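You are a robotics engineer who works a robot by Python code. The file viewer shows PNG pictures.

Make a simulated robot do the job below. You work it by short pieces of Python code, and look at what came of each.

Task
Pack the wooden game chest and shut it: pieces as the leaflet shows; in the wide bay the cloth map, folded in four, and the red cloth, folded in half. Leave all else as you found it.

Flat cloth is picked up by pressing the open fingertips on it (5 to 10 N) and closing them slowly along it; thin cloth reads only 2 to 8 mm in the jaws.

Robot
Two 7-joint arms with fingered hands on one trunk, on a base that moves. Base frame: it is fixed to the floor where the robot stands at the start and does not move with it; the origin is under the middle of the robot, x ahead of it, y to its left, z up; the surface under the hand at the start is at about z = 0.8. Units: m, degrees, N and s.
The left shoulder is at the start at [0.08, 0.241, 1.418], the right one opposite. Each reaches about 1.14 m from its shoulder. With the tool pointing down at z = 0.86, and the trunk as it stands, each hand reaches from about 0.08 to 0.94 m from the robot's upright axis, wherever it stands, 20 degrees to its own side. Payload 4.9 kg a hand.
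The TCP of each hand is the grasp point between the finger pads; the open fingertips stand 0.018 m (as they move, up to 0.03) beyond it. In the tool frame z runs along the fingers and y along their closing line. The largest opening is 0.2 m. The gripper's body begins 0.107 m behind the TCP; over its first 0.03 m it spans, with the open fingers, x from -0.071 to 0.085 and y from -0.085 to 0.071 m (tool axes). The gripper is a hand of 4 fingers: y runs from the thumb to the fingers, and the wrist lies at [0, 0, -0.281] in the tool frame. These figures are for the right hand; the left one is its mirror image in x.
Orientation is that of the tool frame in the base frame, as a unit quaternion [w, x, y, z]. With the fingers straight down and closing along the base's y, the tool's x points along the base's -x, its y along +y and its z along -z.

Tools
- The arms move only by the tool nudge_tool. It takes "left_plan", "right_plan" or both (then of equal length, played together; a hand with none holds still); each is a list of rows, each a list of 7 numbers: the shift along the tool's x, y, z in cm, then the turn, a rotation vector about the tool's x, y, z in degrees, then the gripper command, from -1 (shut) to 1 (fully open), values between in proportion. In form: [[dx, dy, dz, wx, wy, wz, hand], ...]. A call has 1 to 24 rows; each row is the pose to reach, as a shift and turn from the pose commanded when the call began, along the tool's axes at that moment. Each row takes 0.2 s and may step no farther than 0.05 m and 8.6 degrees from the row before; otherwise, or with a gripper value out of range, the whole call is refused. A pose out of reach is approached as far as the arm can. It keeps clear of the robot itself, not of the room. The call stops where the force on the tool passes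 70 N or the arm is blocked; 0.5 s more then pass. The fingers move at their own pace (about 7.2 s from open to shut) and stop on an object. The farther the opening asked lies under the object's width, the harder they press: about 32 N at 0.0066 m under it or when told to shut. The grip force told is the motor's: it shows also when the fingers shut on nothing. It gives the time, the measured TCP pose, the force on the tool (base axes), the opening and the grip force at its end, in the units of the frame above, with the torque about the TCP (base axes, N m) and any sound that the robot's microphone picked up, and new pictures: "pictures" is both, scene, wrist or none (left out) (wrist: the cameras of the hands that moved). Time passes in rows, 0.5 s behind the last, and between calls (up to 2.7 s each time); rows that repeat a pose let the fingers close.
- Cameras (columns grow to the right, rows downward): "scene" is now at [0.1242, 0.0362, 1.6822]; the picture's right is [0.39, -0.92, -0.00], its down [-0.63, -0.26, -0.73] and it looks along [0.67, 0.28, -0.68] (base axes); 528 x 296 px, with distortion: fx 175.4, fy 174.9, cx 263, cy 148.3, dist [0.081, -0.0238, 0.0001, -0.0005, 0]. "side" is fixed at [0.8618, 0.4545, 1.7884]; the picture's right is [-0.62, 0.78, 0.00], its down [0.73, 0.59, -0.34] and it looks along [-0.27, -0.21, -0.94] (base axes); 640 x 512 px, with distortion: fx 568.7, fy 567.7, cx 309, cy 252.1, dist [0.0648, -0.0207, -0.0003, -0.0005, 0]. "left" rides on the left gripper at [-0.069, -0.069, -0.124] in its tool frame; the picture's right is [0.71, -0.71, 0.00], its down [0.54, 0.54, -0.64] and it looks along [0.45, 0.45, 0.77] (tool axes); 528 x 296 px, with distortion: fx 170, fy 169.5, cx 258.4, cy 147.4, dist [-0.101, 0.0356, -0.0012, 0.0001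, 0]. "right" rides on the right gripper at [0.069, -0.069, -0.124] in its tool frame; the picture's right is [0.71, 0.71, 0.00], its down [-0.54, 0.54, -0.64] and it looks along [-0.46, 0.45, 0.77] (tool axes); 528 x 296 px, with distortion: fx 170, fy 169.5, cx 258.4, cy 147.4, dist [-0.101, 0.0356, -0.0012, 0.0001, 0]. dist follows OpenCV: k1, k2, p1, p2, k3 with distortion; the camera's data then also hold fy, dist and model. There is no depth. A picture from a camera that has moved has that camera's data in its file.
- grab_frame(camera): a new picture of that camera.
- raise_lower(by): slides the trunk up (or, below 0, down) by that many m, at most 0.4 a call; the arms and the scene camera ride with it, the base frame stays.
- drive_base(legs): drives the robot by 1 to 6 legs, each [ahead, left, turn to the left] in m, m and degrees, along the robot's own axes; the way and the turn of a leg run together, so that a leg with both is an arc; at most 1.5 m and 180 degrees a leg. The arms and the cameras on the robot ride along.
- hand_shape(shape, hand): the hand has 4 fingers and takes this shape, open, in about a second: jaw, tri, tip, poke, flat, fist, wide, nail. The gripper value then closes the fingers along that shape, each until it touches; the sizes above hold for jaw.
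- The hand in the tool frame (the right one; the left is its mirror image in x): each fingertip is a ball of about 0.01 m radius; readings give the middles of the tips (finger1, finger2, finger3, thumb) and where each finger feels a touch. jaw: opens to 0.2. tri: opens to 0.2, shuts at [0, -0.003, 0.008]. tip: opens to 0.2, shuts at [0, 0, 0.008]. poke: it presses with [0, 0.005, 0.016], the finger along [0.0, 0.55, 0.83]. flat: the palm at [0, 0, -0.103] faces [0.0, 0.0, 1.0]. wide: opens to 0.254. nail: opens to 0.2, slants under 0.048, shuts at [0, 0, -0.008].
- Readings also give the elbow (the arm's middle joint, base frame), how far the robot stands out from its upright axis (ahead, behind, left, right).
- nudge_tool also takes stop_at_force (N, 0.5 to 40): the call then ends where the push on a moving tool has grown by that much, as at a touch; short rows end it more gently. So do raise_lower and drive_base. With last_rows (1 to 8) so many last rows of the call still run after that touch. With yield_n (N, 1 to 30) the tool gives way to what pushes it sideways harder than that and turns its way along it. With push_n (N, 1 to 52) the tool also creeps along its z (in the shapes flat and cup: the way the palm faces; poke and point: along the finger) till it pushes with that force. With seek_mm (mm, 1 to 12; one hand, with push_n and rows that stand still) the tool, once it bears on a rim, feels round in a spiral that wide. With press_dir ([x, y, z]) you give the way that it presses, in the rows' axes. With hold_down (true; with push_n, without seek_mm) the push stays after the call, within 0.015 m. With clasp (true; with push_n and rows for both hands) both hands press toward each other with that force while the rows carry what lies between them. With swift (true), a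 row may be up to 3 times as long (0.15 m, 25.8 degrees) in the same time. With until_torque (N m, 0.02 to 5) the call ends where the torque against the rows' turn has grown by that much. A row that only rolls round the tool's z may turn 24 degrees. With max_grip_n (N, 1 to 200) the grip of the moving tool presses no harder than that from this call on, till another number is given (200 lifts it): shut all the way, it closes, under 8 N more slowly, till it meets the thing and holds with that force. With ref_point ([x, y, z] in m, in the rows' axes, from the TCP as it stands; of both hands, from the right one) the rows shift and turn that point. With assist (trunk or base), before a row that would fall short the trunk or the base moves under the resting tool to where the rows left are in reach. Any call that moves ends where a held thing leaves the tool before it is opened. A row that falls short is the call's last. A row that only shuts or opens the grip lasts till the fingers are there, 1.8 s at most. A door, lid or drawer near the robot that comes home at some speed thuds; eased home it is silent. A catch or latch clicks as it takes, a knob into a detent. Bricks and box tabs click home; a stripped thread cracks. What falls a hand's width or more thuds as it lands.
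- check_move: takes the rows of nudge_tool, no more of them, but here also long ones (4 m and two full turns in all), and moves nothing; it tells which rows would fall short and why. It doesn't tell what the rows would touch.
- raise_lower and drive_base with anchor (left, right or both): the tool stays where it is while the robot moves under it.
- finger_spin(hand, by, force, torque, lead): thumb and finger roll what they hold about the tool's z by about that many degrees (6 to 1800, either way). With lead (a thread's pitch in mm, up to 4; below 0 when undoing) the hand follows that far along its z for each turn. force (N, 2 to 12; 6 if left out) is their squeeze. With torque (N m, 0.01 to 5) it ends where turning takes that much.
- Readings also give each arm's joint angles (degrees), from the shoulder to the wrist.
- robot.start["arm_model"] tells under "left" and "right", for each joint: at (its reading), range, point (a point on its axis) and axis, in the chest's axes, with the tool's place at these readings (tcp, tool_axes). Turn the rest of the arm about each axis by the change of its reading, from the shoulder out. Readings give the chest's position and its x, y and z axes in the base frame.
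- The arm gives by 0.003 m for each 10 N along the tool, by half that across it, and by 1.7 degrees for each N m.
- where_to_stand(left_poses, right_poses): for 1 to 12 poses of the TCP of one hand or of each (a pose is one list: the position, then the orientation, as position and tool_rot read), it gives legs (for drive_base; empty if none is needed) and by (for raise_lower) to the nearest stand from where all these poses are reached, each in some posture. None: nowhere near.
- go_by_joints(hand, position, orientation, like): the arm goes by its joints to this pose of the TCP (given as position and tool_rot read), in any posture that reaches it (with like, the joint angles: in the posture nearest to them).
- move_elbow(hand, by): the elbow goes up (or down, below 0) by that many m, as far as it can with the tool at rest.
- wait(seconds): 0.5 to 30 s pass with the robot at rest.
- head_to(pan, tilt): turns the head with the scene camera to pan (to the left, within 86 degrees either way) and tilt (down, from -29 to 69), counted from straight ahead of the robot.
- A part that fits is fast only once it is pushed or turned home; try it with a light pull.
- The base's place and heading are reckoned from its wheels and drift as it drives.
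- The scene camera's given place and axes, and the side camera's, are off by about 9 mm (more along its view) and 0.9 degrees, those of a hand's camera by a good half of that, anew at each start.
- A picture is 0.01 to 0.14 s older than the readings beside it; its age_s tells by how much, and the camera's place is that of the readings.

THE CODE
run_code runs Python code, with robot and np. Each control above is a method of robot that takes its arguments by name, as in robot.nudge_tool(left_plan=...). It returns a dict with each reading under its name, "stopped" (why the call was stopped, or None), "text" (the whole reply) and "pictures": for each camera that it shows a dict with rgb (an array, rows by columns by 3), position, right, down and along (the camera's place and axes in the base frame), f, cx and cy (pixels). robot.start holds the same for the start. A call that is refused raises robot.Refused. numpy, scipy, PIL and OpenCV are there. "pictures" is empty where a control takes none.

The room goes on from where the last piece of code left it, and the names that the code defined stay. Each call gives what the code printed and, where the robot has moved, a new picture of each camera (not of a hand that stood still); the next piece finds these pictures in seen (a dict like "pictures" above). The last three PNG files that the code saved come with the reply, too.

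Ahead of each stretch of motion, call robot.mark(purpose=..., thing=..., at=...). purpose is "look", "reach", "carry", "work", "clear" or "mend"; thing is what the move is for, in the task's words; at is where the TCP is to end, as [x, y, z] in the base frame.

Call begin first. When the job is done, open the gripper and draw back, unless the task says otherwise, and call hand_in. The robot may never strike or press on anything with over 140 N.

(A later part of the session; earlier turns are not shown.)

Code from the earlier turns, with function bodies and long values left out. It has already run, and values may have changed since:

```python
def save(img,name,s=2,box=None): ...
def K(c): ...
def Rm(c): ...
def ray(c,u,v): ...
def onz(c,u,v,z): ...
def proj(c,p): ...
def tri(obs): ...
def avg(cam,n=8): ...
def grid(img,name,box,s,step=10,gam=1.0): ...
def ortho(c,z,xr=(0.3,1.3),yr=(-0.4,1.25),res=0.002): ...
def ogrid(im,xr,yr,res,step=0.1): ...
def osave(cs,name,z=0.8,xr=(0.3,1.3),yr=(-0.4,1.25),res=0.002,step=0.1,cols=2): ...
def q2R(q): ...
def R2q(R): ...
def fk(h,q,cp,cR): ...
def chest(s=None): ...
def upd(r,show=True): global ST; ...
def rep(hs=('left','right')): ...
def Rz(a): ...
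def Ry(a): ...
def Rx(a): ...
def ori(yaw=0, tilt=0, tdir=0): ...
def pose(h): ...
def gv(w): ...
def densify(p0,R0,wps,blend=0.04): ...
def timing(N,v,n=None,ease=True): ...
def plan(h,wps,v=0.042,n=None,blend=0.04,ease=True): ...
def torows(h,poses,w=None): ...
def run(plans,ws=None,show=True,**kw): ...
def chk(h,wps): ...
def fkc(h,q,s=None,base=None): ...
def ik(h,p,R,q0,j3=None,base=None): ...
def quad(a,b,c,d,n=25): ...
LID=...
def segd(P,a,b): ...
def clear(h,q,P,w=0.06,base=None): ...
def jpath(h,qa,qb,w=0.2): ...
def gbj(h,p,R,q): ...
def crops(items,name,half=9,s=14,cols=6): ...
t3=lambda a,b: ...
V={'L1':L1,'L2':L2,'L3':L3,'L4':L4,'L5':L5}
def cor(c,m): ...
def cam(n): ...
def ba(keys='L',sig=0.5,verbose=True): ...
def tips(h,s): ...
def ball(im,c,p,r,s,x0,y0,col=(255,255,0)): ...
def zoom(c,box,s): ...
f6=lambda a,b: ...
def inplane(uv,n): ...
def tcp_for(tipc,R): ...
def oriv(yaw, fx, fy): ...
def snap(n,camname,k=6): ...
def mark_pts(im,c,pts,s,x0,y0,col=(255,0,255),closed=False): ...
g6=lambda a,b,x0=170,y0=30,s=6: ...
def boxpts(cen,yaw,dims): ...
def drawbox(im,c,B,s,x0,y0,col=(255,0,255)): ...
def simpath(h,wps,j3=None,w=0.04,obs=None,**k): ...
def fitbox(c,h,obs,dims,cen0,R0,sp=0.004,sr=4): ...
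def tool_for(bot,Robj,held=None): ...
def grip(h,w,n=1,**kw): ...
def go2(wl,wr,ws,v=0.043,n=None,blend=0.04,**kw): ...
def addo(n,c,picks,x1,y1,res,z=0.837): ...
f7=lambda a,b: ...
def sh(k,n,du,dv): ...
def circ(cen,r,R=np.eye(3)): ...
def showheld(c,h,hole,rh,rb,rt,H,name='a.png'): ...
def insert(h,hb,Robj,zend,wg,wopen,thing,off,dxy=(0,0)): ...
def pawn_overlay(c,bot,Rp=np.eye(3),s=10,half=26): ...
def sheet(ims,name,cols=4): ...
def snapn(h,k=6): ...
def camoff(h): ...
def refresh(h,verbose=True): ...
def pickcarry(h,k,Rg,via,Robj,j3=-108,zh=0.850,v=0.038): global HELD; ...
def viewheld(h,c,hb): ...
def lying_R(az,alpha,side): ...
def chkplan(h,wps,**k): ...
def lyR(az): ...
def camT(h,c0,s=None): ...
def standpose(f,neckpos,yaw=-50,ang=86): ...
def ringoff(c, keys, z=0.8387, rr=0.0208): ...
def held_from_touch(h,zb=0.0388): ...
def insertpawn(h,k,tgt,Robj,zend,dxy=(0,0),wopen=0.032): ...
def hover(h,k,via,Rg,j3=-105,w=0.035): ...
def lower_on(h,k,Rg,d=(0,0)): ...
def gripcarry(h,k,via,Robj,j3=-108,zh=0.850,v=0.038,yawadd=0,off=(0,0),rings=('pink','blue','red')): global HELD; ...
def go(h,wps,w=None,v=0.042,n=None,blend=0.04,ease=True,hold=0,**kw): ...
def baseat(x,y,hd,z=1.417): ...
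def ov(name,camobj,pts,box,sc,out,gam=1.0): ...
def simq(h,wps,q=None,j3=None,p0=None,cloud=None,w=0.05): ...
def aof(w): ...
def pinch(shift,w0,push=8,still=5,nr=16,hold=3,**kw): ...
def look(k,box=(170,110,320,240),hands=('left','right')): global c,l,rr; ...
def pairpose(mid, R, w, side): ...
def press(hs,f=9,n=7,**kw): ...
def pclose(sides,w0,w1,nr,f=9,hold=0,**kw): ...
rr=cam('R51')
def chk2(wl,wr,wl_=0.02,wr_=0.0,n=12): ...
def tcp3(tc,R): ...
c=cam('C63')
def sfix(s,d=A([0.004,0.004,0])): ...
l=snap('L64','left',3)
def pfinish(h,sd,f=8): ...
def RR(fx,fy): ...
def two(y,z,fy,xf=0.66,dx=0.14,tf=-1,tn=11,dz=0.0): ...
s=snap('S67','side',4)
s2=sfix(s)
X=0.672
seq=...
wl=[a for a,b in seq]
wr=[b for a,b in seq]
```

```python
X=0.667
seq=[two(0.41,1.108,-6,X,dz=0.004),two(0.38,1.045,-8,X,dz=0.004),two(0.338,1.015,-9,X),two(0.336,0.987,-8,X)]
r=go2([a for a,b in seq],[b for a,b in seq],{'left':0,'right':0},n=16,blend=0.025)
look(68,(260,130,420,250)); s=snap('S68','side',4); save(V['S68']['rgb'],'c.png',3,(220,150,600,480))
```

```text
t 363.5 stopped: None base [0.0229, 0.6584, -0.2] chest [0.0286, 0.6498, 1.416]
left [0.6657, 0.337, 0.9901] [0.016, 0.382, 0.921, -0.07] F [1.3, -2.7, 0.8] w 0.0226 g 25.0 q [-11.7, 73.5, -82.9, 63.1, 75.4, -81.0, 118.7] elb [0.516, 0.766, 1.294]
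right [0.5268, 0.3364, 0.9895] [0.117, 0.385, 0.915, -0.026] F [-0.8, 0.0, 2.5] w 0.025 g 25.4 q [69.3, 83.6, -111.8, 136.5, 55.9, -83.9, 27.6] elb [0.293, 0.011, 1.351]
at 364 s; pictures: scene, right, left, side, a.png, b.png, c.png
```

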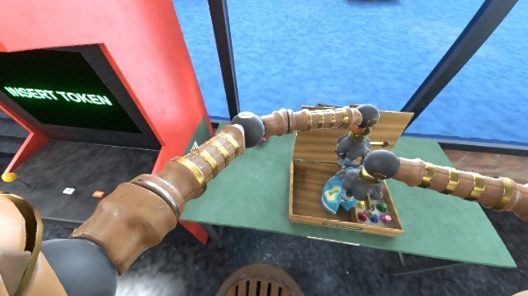

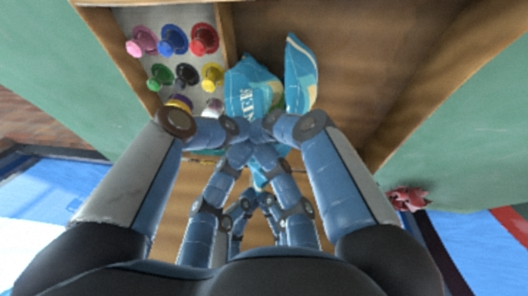

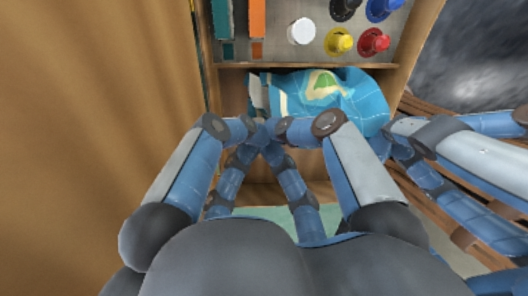

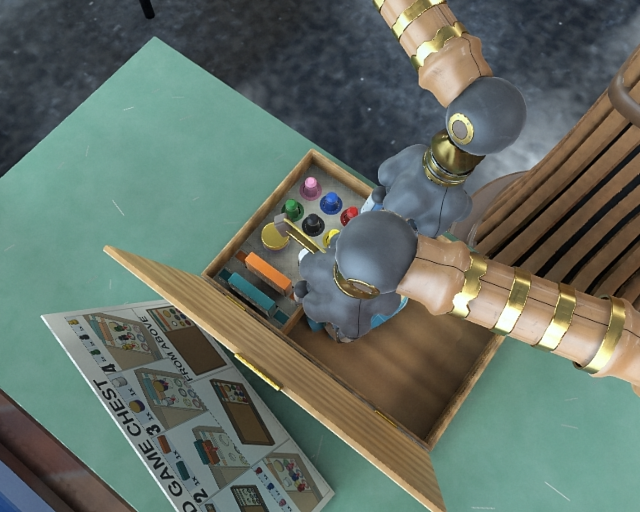

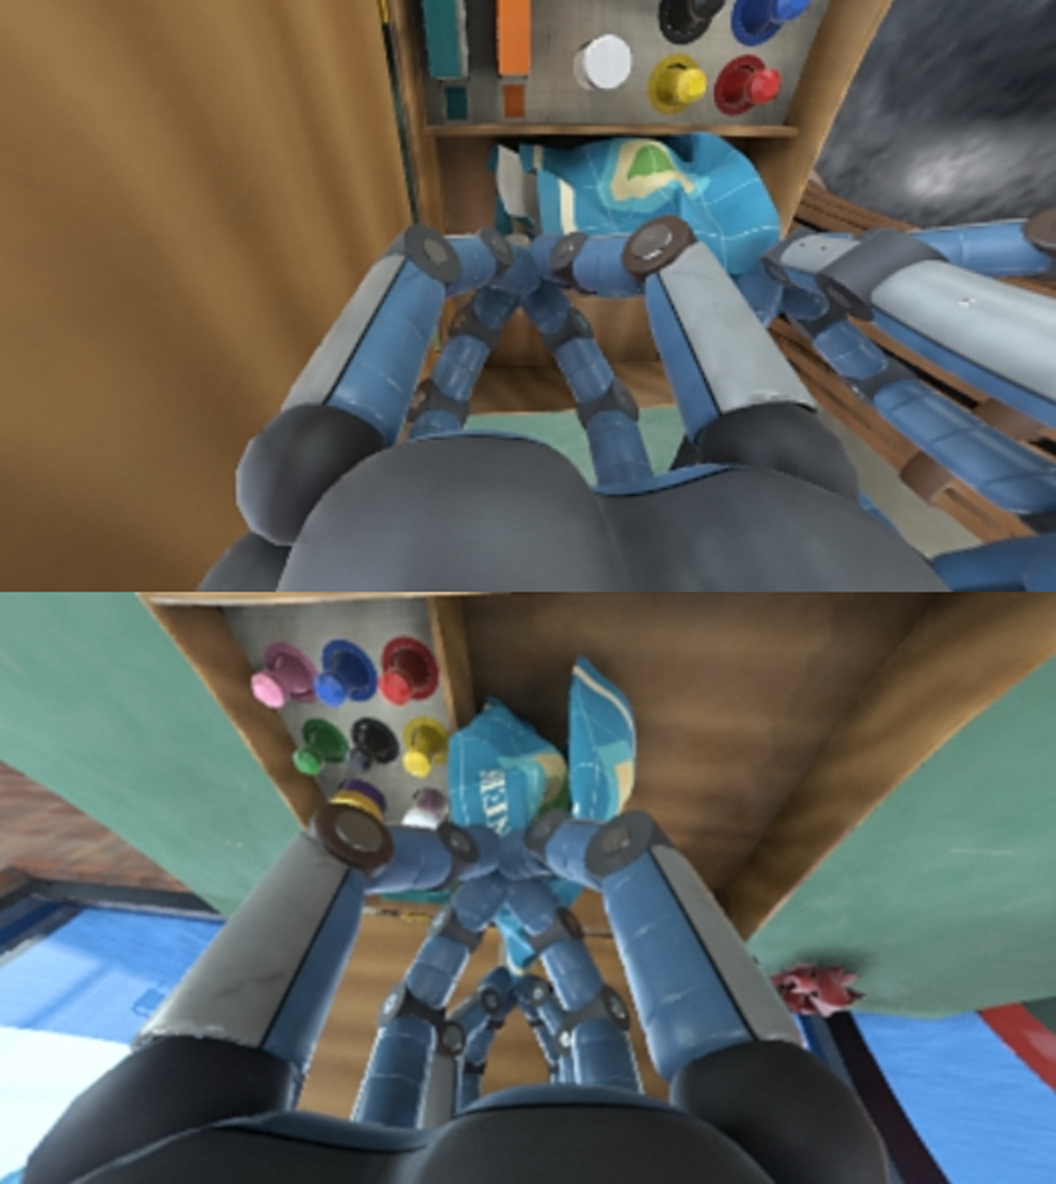

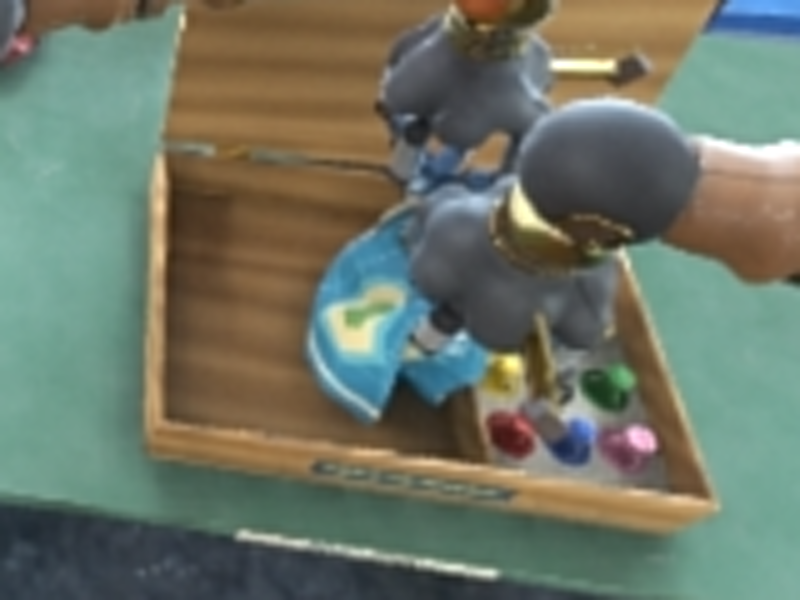

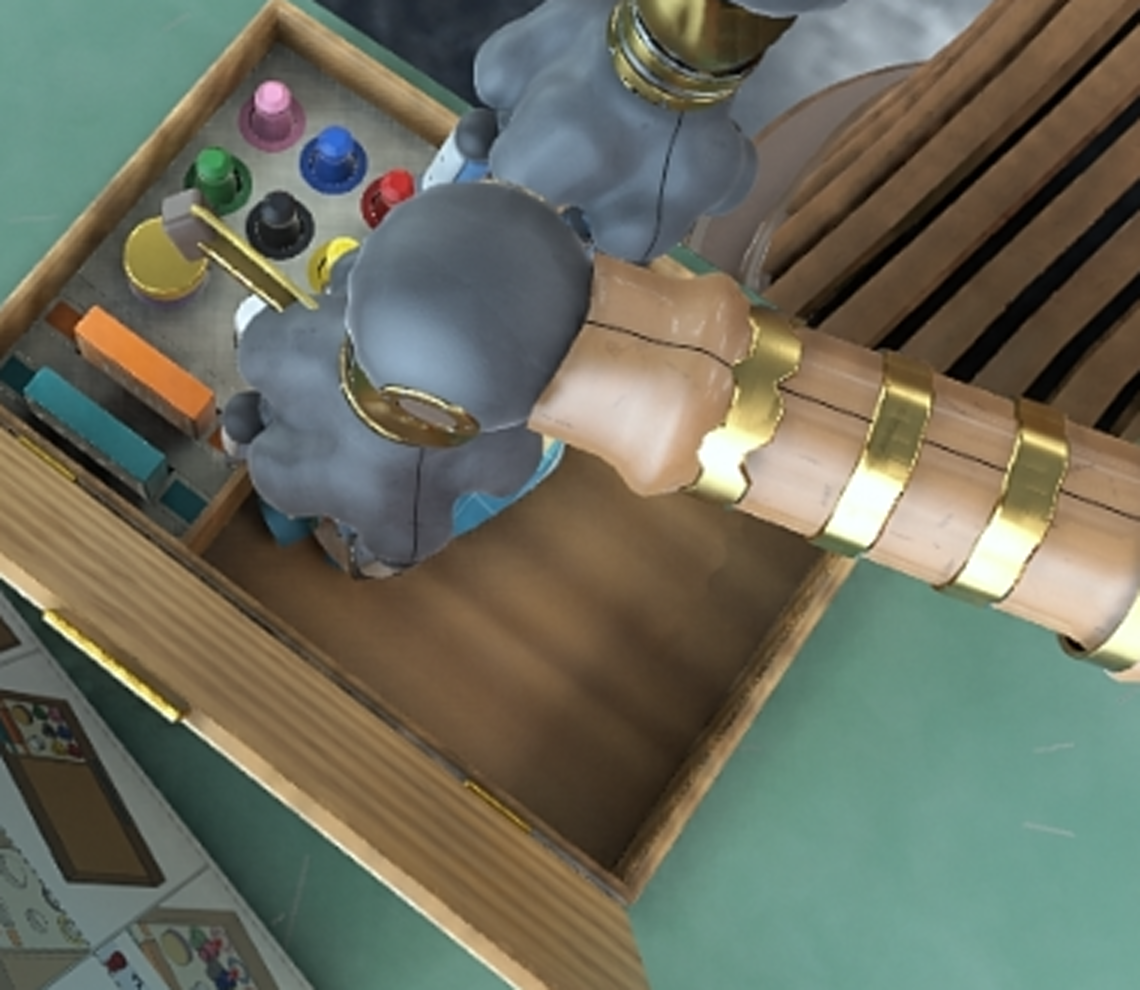

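```python
s2=sfix(s)
grid(V['C68']['rgb'],'a.png',(305,160,375,225),13,10)
grid(V['R68']['rgb'],'b.png',(210,20,340,130),8,10)
for nm,ob in [('Lspine',[(rr,290,32),(c,334.4,214.4)]),('Rspine',[(rr,246,53),(c,348,211)]),('mid',[(s2,406,300),(c,321.5,198)]),('mid2',[(rr,317,75),(c,321.5,198)])]:
    print(nm,tri(ob))
print([onz(c,u,v,0.815).round(3) for u,v in [(334.4,214.4),(325,207),(321.5,198),(323,187)]])
```

```text
Lspine (array([0.48555826, 0.36329965, 0.82450139]), [array([-0.4, -2.4]), array([-0.2, -0.7])])
Rspine (array([0.50736556, 0.3041405 , 0.83966692]), [array([-0.6, -3.6]), array([-0.2, -1.1])])
mid (array([0.55097241, 0.41589667, 0.83362717]), [array([0.7, 1. ]), array([0.4, 0.1])])
mid2 (array([0.55465884, 0.41430882, 0.81909186]), [array([-0.4,  2.3]), array([-0. ,  0.7])])
[array([0.486, 0.359, 0.815]), array([0.516, 0.4  , 0.815]), array([0.561, 0.413, 0.815]), array([0.624, 0.4  , 0.815])]
at 364 s; pictures: a.png, b.png
```

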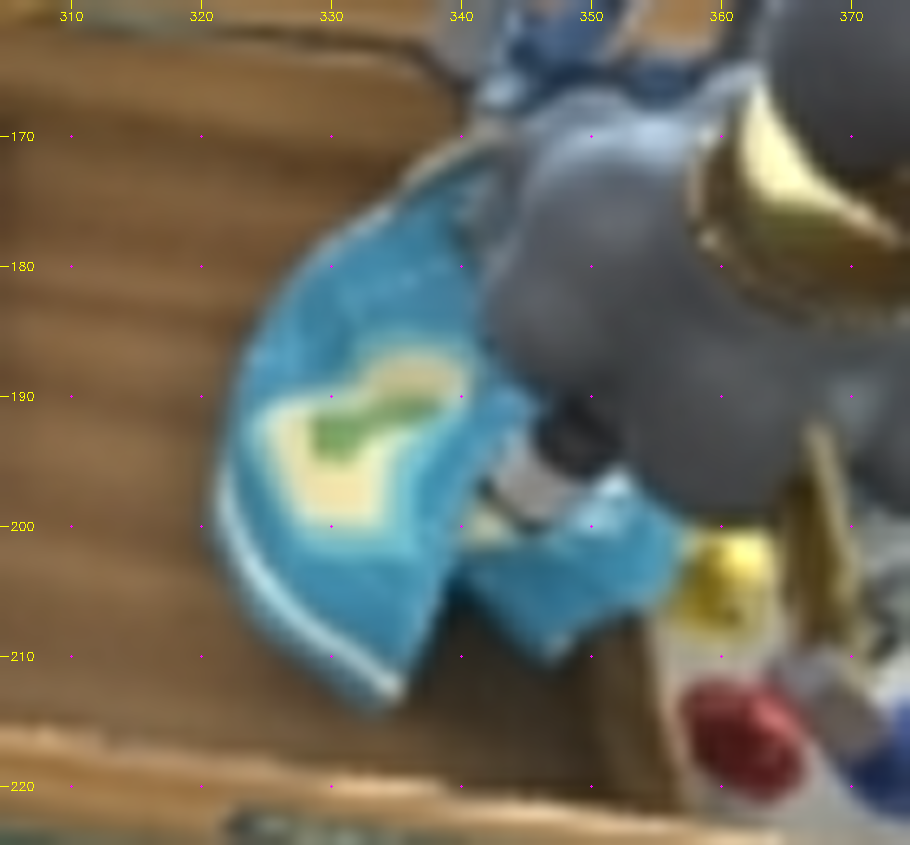

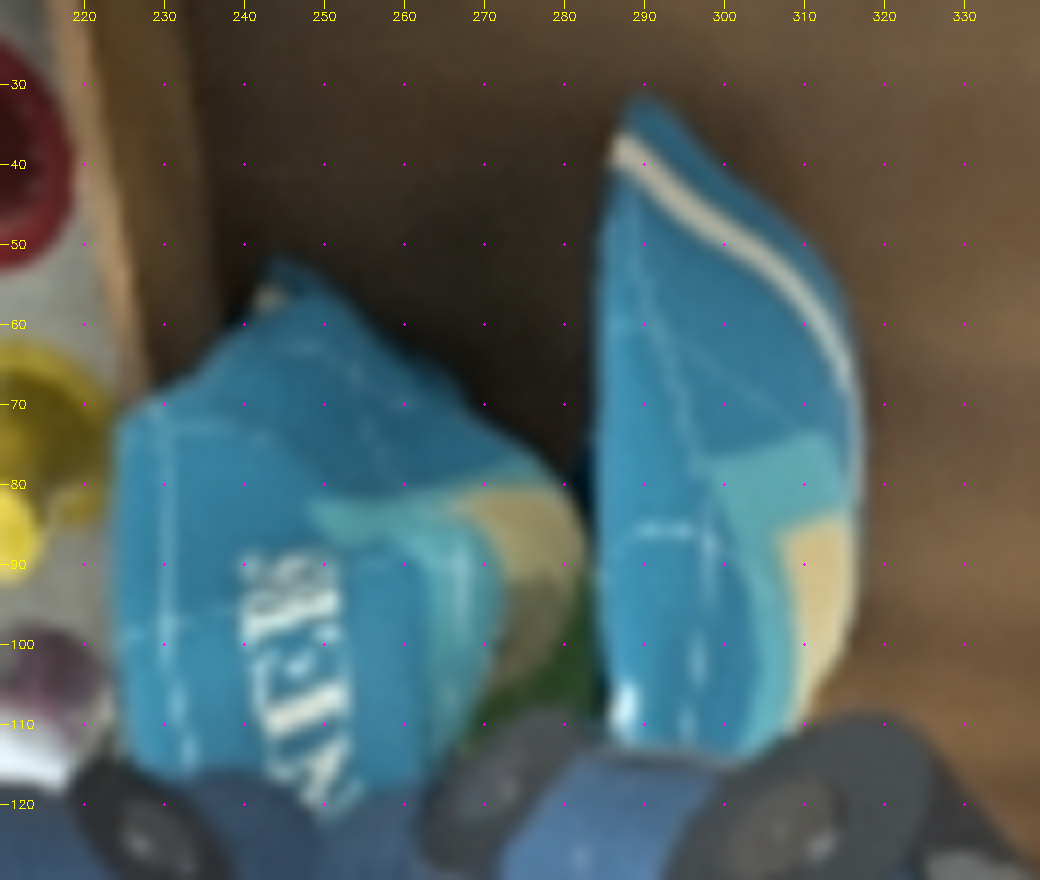

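```python
seq=[two(0.40,0.985,-2,X),two(0.47,0.965,5,X),two(0.528,0.92,11,X),two(0.522,0.88,13,X),two(0.512,0.848,14,X)]
r=go2([a for a,b in seq],[b for a,b in seq],{'left':0,'right':0},n=20,blend=0.02)
look(69,(260,130,420,250)); s=snap('S69','side',4); save(V['S69']['rgb'],'c.png',3,(220,150,600,480))
```

```text
t 368.4 stopped: None base [0.0229, 0.6584, -0.2] chest [0.0287, 0.6513, 1.4153]
left [0.6676, 0.5118, 0.8515] [-0.052, 0.382, 0.916, 0.112] F [0.2, -1.7, 0.5] w 0.0226 g 25.2 q [-5.7, 67.9, -95.8, 63.4, 68.5, -88.9, 118.0] elb [0.51, 0.812, 1.243]
right [0.5256, 0.5122, 0.8512] [0.039, 0.369, 0.917, 0.149] F [0.7, -0.1, 0.5] w 0.0249 g 25.2 q [63.8, 64.7, -121.3, 124.8, 45.3, -65.1, 26.4] elb [0.307, 0.073, 1.205]
at 369 s; pictures: scene, right, left, side, a.png, b.png, c.png
```

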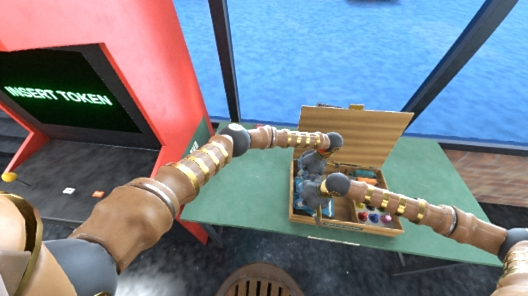

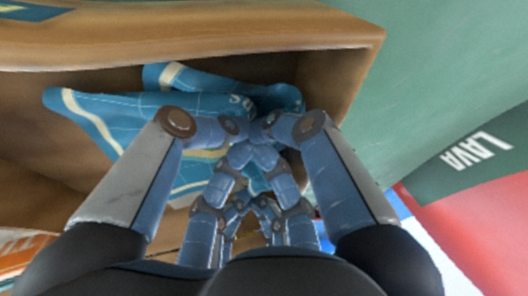

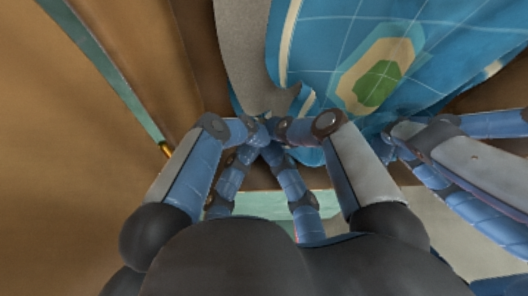

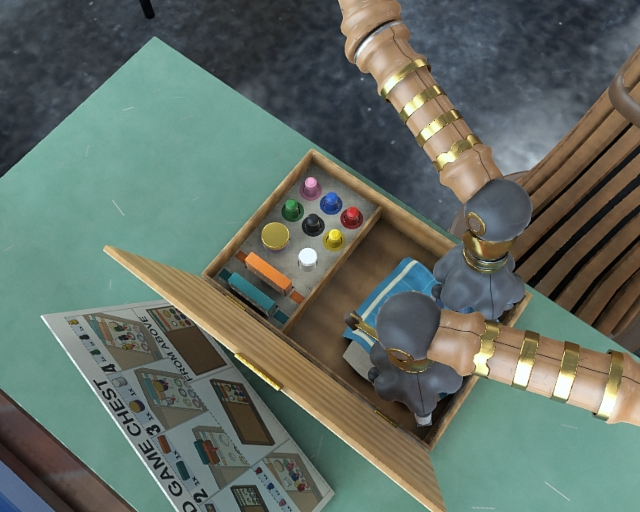

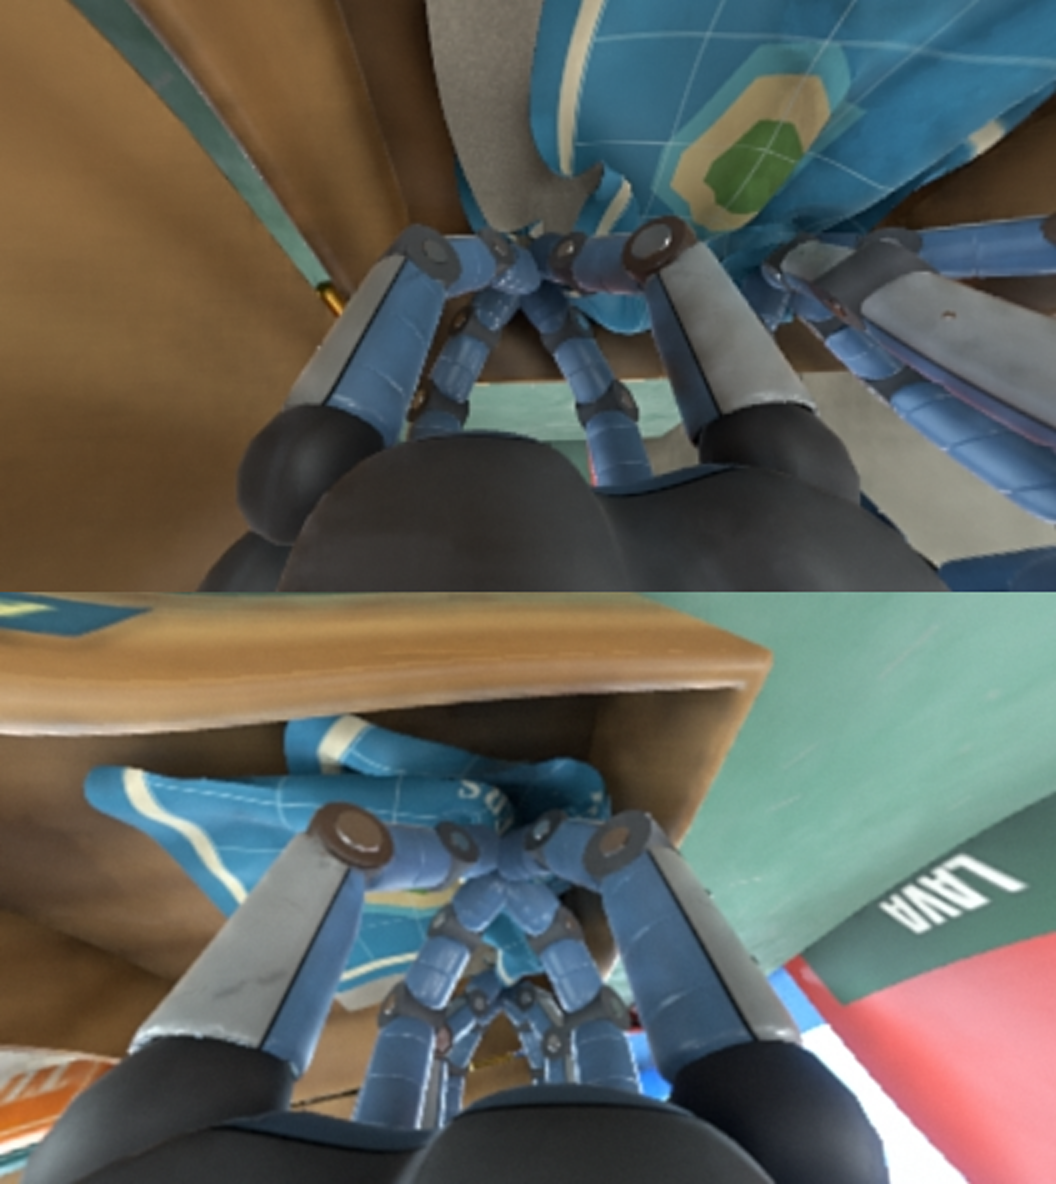

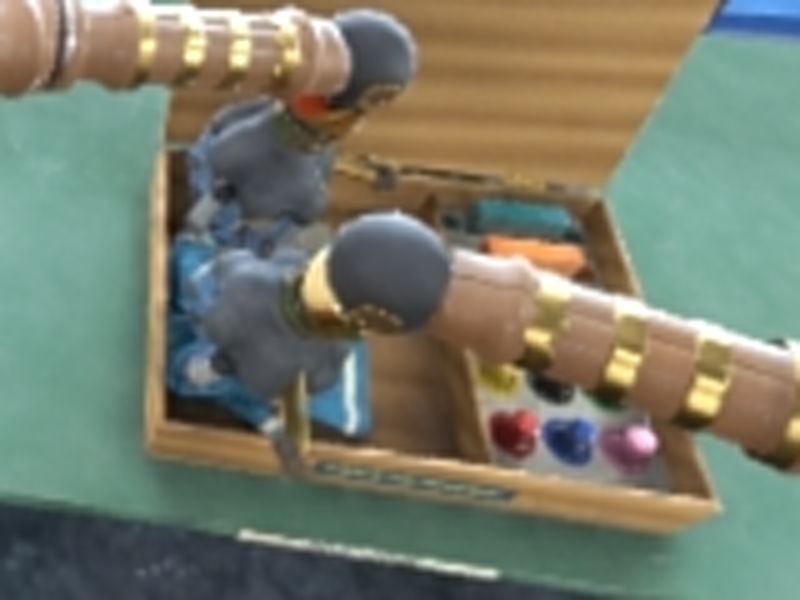

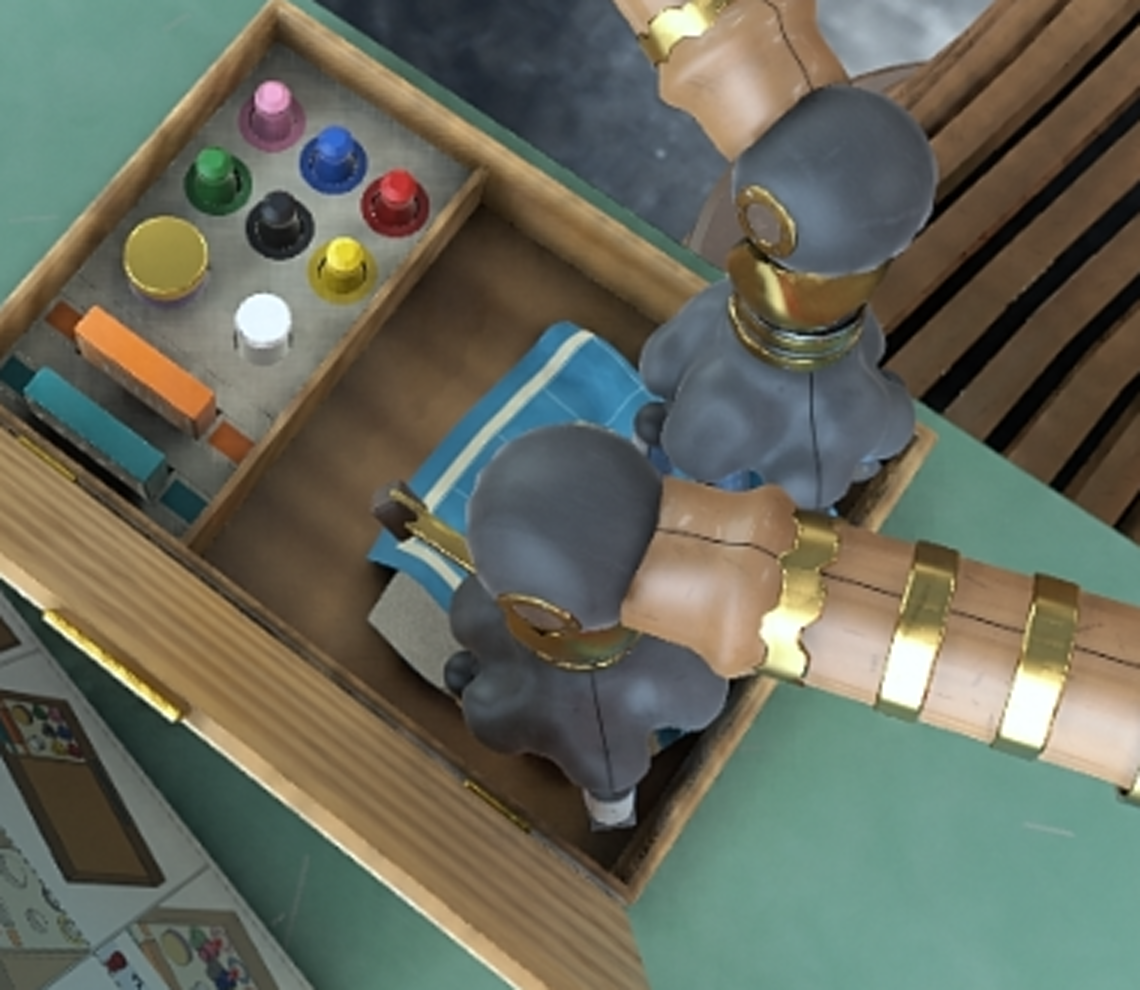

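```python
robot.mark(purpose='mend',thing='cloth map',at=[0.667,0.345,0.848])
seq1=[two(0.525,0.95,8,X),two(0.555,1.10,2,X),two(0.66,1.11,0,X),two(0.665,1.035,-2,X)]
seq2=[two(0.53,1.0,-7,X),two(0.40,0.945,-12,X),two(0.36,0.90,-14,X),two(0.347,0.85,-14,X)]
wl=[a for a,b in seq1+seq2]; wr=[b for a,b in seq1+seq2]
simq('left',wl,cloud=LID,w=0.02)
chk2(wl,wr,0,0,24)
r=go2([a for a,b in seq1+seq2[:1]],[b for a,b in seq1+seq2[:1]],{'left':0,'right':0},n=24,blend=0.03)
look(70,(230,130,390,250)); s=snap('S70','side',4); save(V['S70']['rgb'],'c.png',3,(260,180,640,512))
```

```text
[0.667 0.525 0.953] q [  4.  73. -92.  79.  72. -93. 121.] elb [0.53 0.88 1.28] wr [0.67 0.49 1.24] e 0.0 {'wr': 0.069, 'body': 0.049, 'fing': 0.056}
[0.667 0.555 1.103] q [ 12.  80. -83.  91.  80. -99. 123.] elb [0.54 0.94 1.34] wr [0.67 0.55 1.39] e 0.0 {}
[0.667 0.66  1.113] q [  26.   79.  -82.  102.   81. -100.  119.] elb [0.52 1.05 1.33] wr [0.67 0.67 1.4 ] e 0.0 {}
[0.667 0.665 1.038] q [ 28.  73. -87. 101.  76. -94. 117.] elb [0.5  1.06 1.29] wr [0.67 0.68 1.32] e 0.0 {}
[0.667 0.53  1.003] q [ 15.  70. -86.  91.  73. -88. 120.] elb [0.52 0.96 1.27] wr [0.67 0.57 1.28] e 0.0 {'body': 0.06, 'fing': 0.067}
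[0.667 0.401 0.948] q [  0.  67. -84.  75.  71. -78. 119.] elb [0.52 0.85 1.25] wr [0.67 0.46 1.22] e 0.0 {'wr': 0.069, 'body': 0.049, 'fing': 0.057}
[0.667 0.361 0.903] q [ -5.  65. -84.  67.  70. -72. 116.] elb [0.5  0.81 1.23] wr [0.67 0.43 1.18] e 0.0 {'wr': 0.059, 'body': 0.039, 'fing': 0.047}
[0.667 0.348 0.853] q [ -9.  62. -84.  59.  69. -68. 113.] elb [0.49 0.79 1.21] wr [0.67 0.42 1.13] e 0.0 {'fore': 0.076, 'wr': 0.047, 'body': 0.027, 'cam': 0.077, 'fing': 0.036}
every row is in reach
t 373.7 stopped: None base [0.0229, 0.6584, -0.2] chest [0.0294, 0.6521, 1.4168]
left [0.6668, 0.5299, 1.003] [0.011, 0.38, 0.923, -0.06] F [-0.1, -2.0, 0.2] w 0.0226 g 25.0 q [13.8, 71.0, -86.4, 90.1, 73.8, -87.1, 120.5] elb [0.525, 0.954, 1.273]
right [0.5271, 0.5297, 1.003] [0.113, 0.385, 0.916, -0.019] F [-0.7, -0.1, 1.5] w 0.0248 g 25.1 q [41.5, 78.7, -106.0, 133.2, 59.9, -94.2, 49.3] elb [0.454, 0.152, 1.318]
at 374 s; pictures: scene, right, left, side, a.png, b.png, c.png
```

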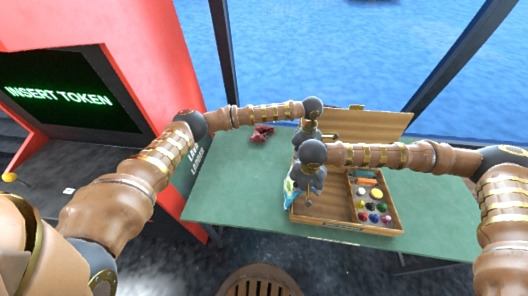

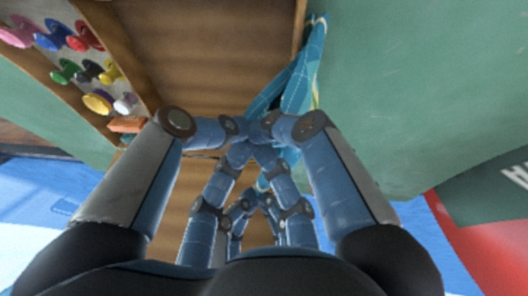

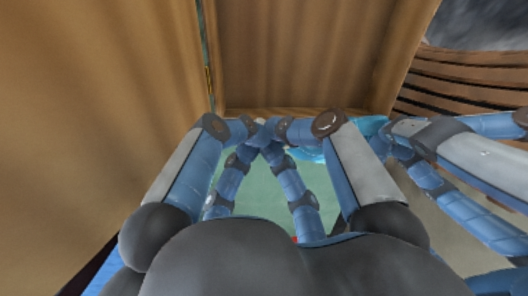

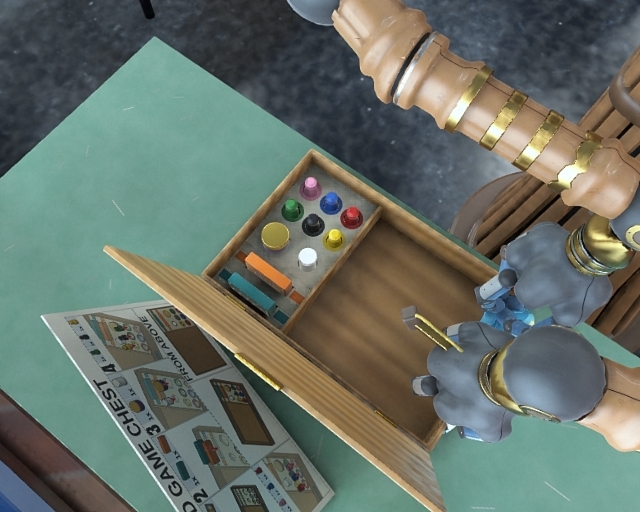

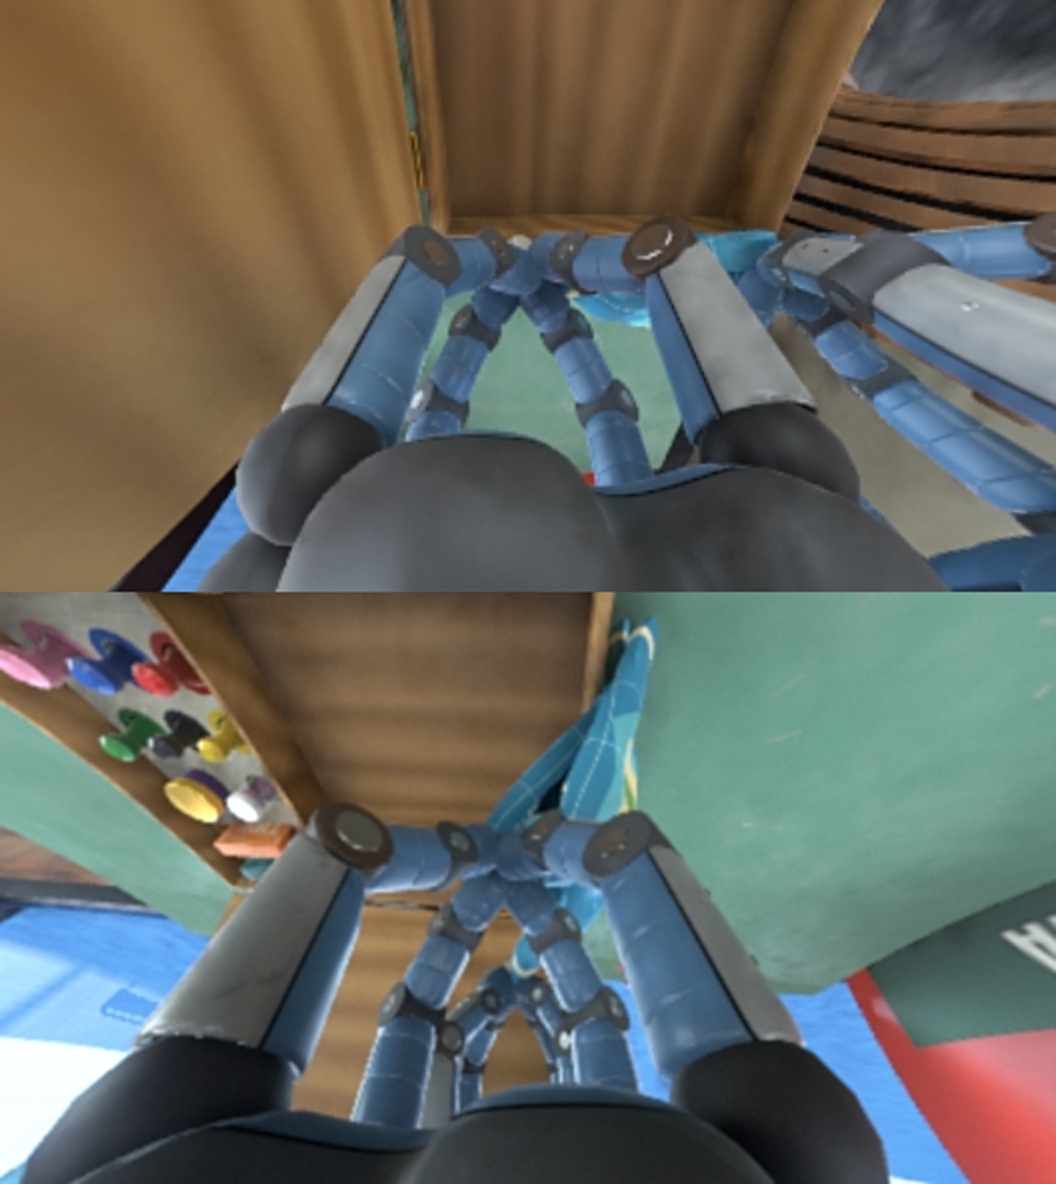

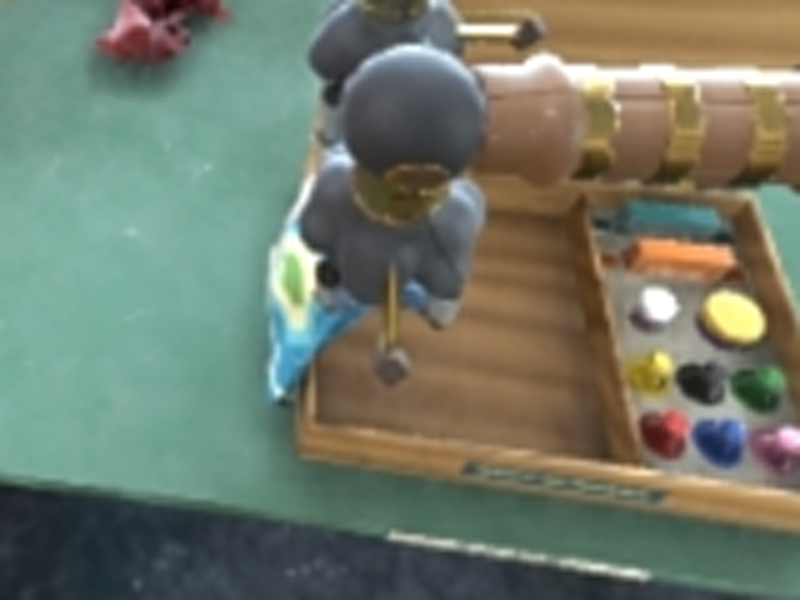

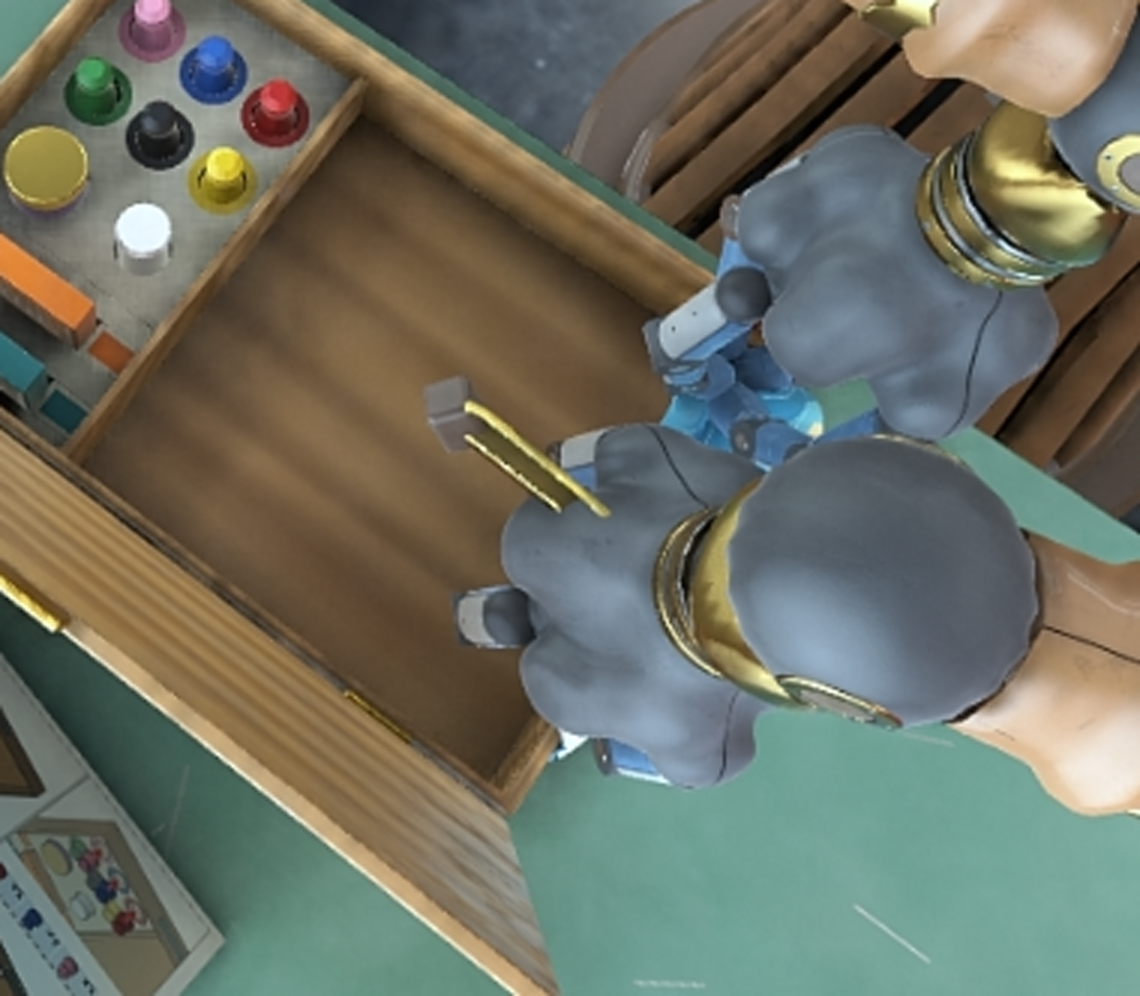

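```python
robot.mark(purpose='carry',thing='cloth map',at=[0.667,0.347,0.85])
seq=[two(0.41,0.945,-12,X),two(0.36,0.90,-14,X),two(0.345,0.85,-14,X)]
r=go2([a for a,b in seq],[b for a,b in seq],{'left':0,'right':0},n=16,blend=0.025)
look(71,(260,130,420,250)); s=snap('S71','side',4); save(V['S71']['rgb'],'c.png',3,(220,150,600,480))
```

```text
t 377.5 stopped: None base [0.0229, 0.6584, -0.2] chest [0.0288, 0.6503, 1.4162]
left [0.669, 0.3452, 0.8534] [0.042, 0.378, 0.918, -0.114] F [0.1, -1.6, 1.2] w 0.0224 g 24.9 q [-10.5, 62.5, -83.4, 57.8, 68.9, -67.8, 112.7] elb [0.487, 0.78, 1.214]
right [0.5252, 0.3458, 0.8528] [0.133, 0.389, 0.908, -0.075] F [-0.9, 1.3, 2.2] w 0.0248 g 24.5 q [59.2, 77.6, -127.8, 125.3, 41.9, -80.4, 37.0] elb [0.35, 0.058, 1.295]
at 377 s; pictures: scene, right, left, side, a.png, b.png, c.png
```

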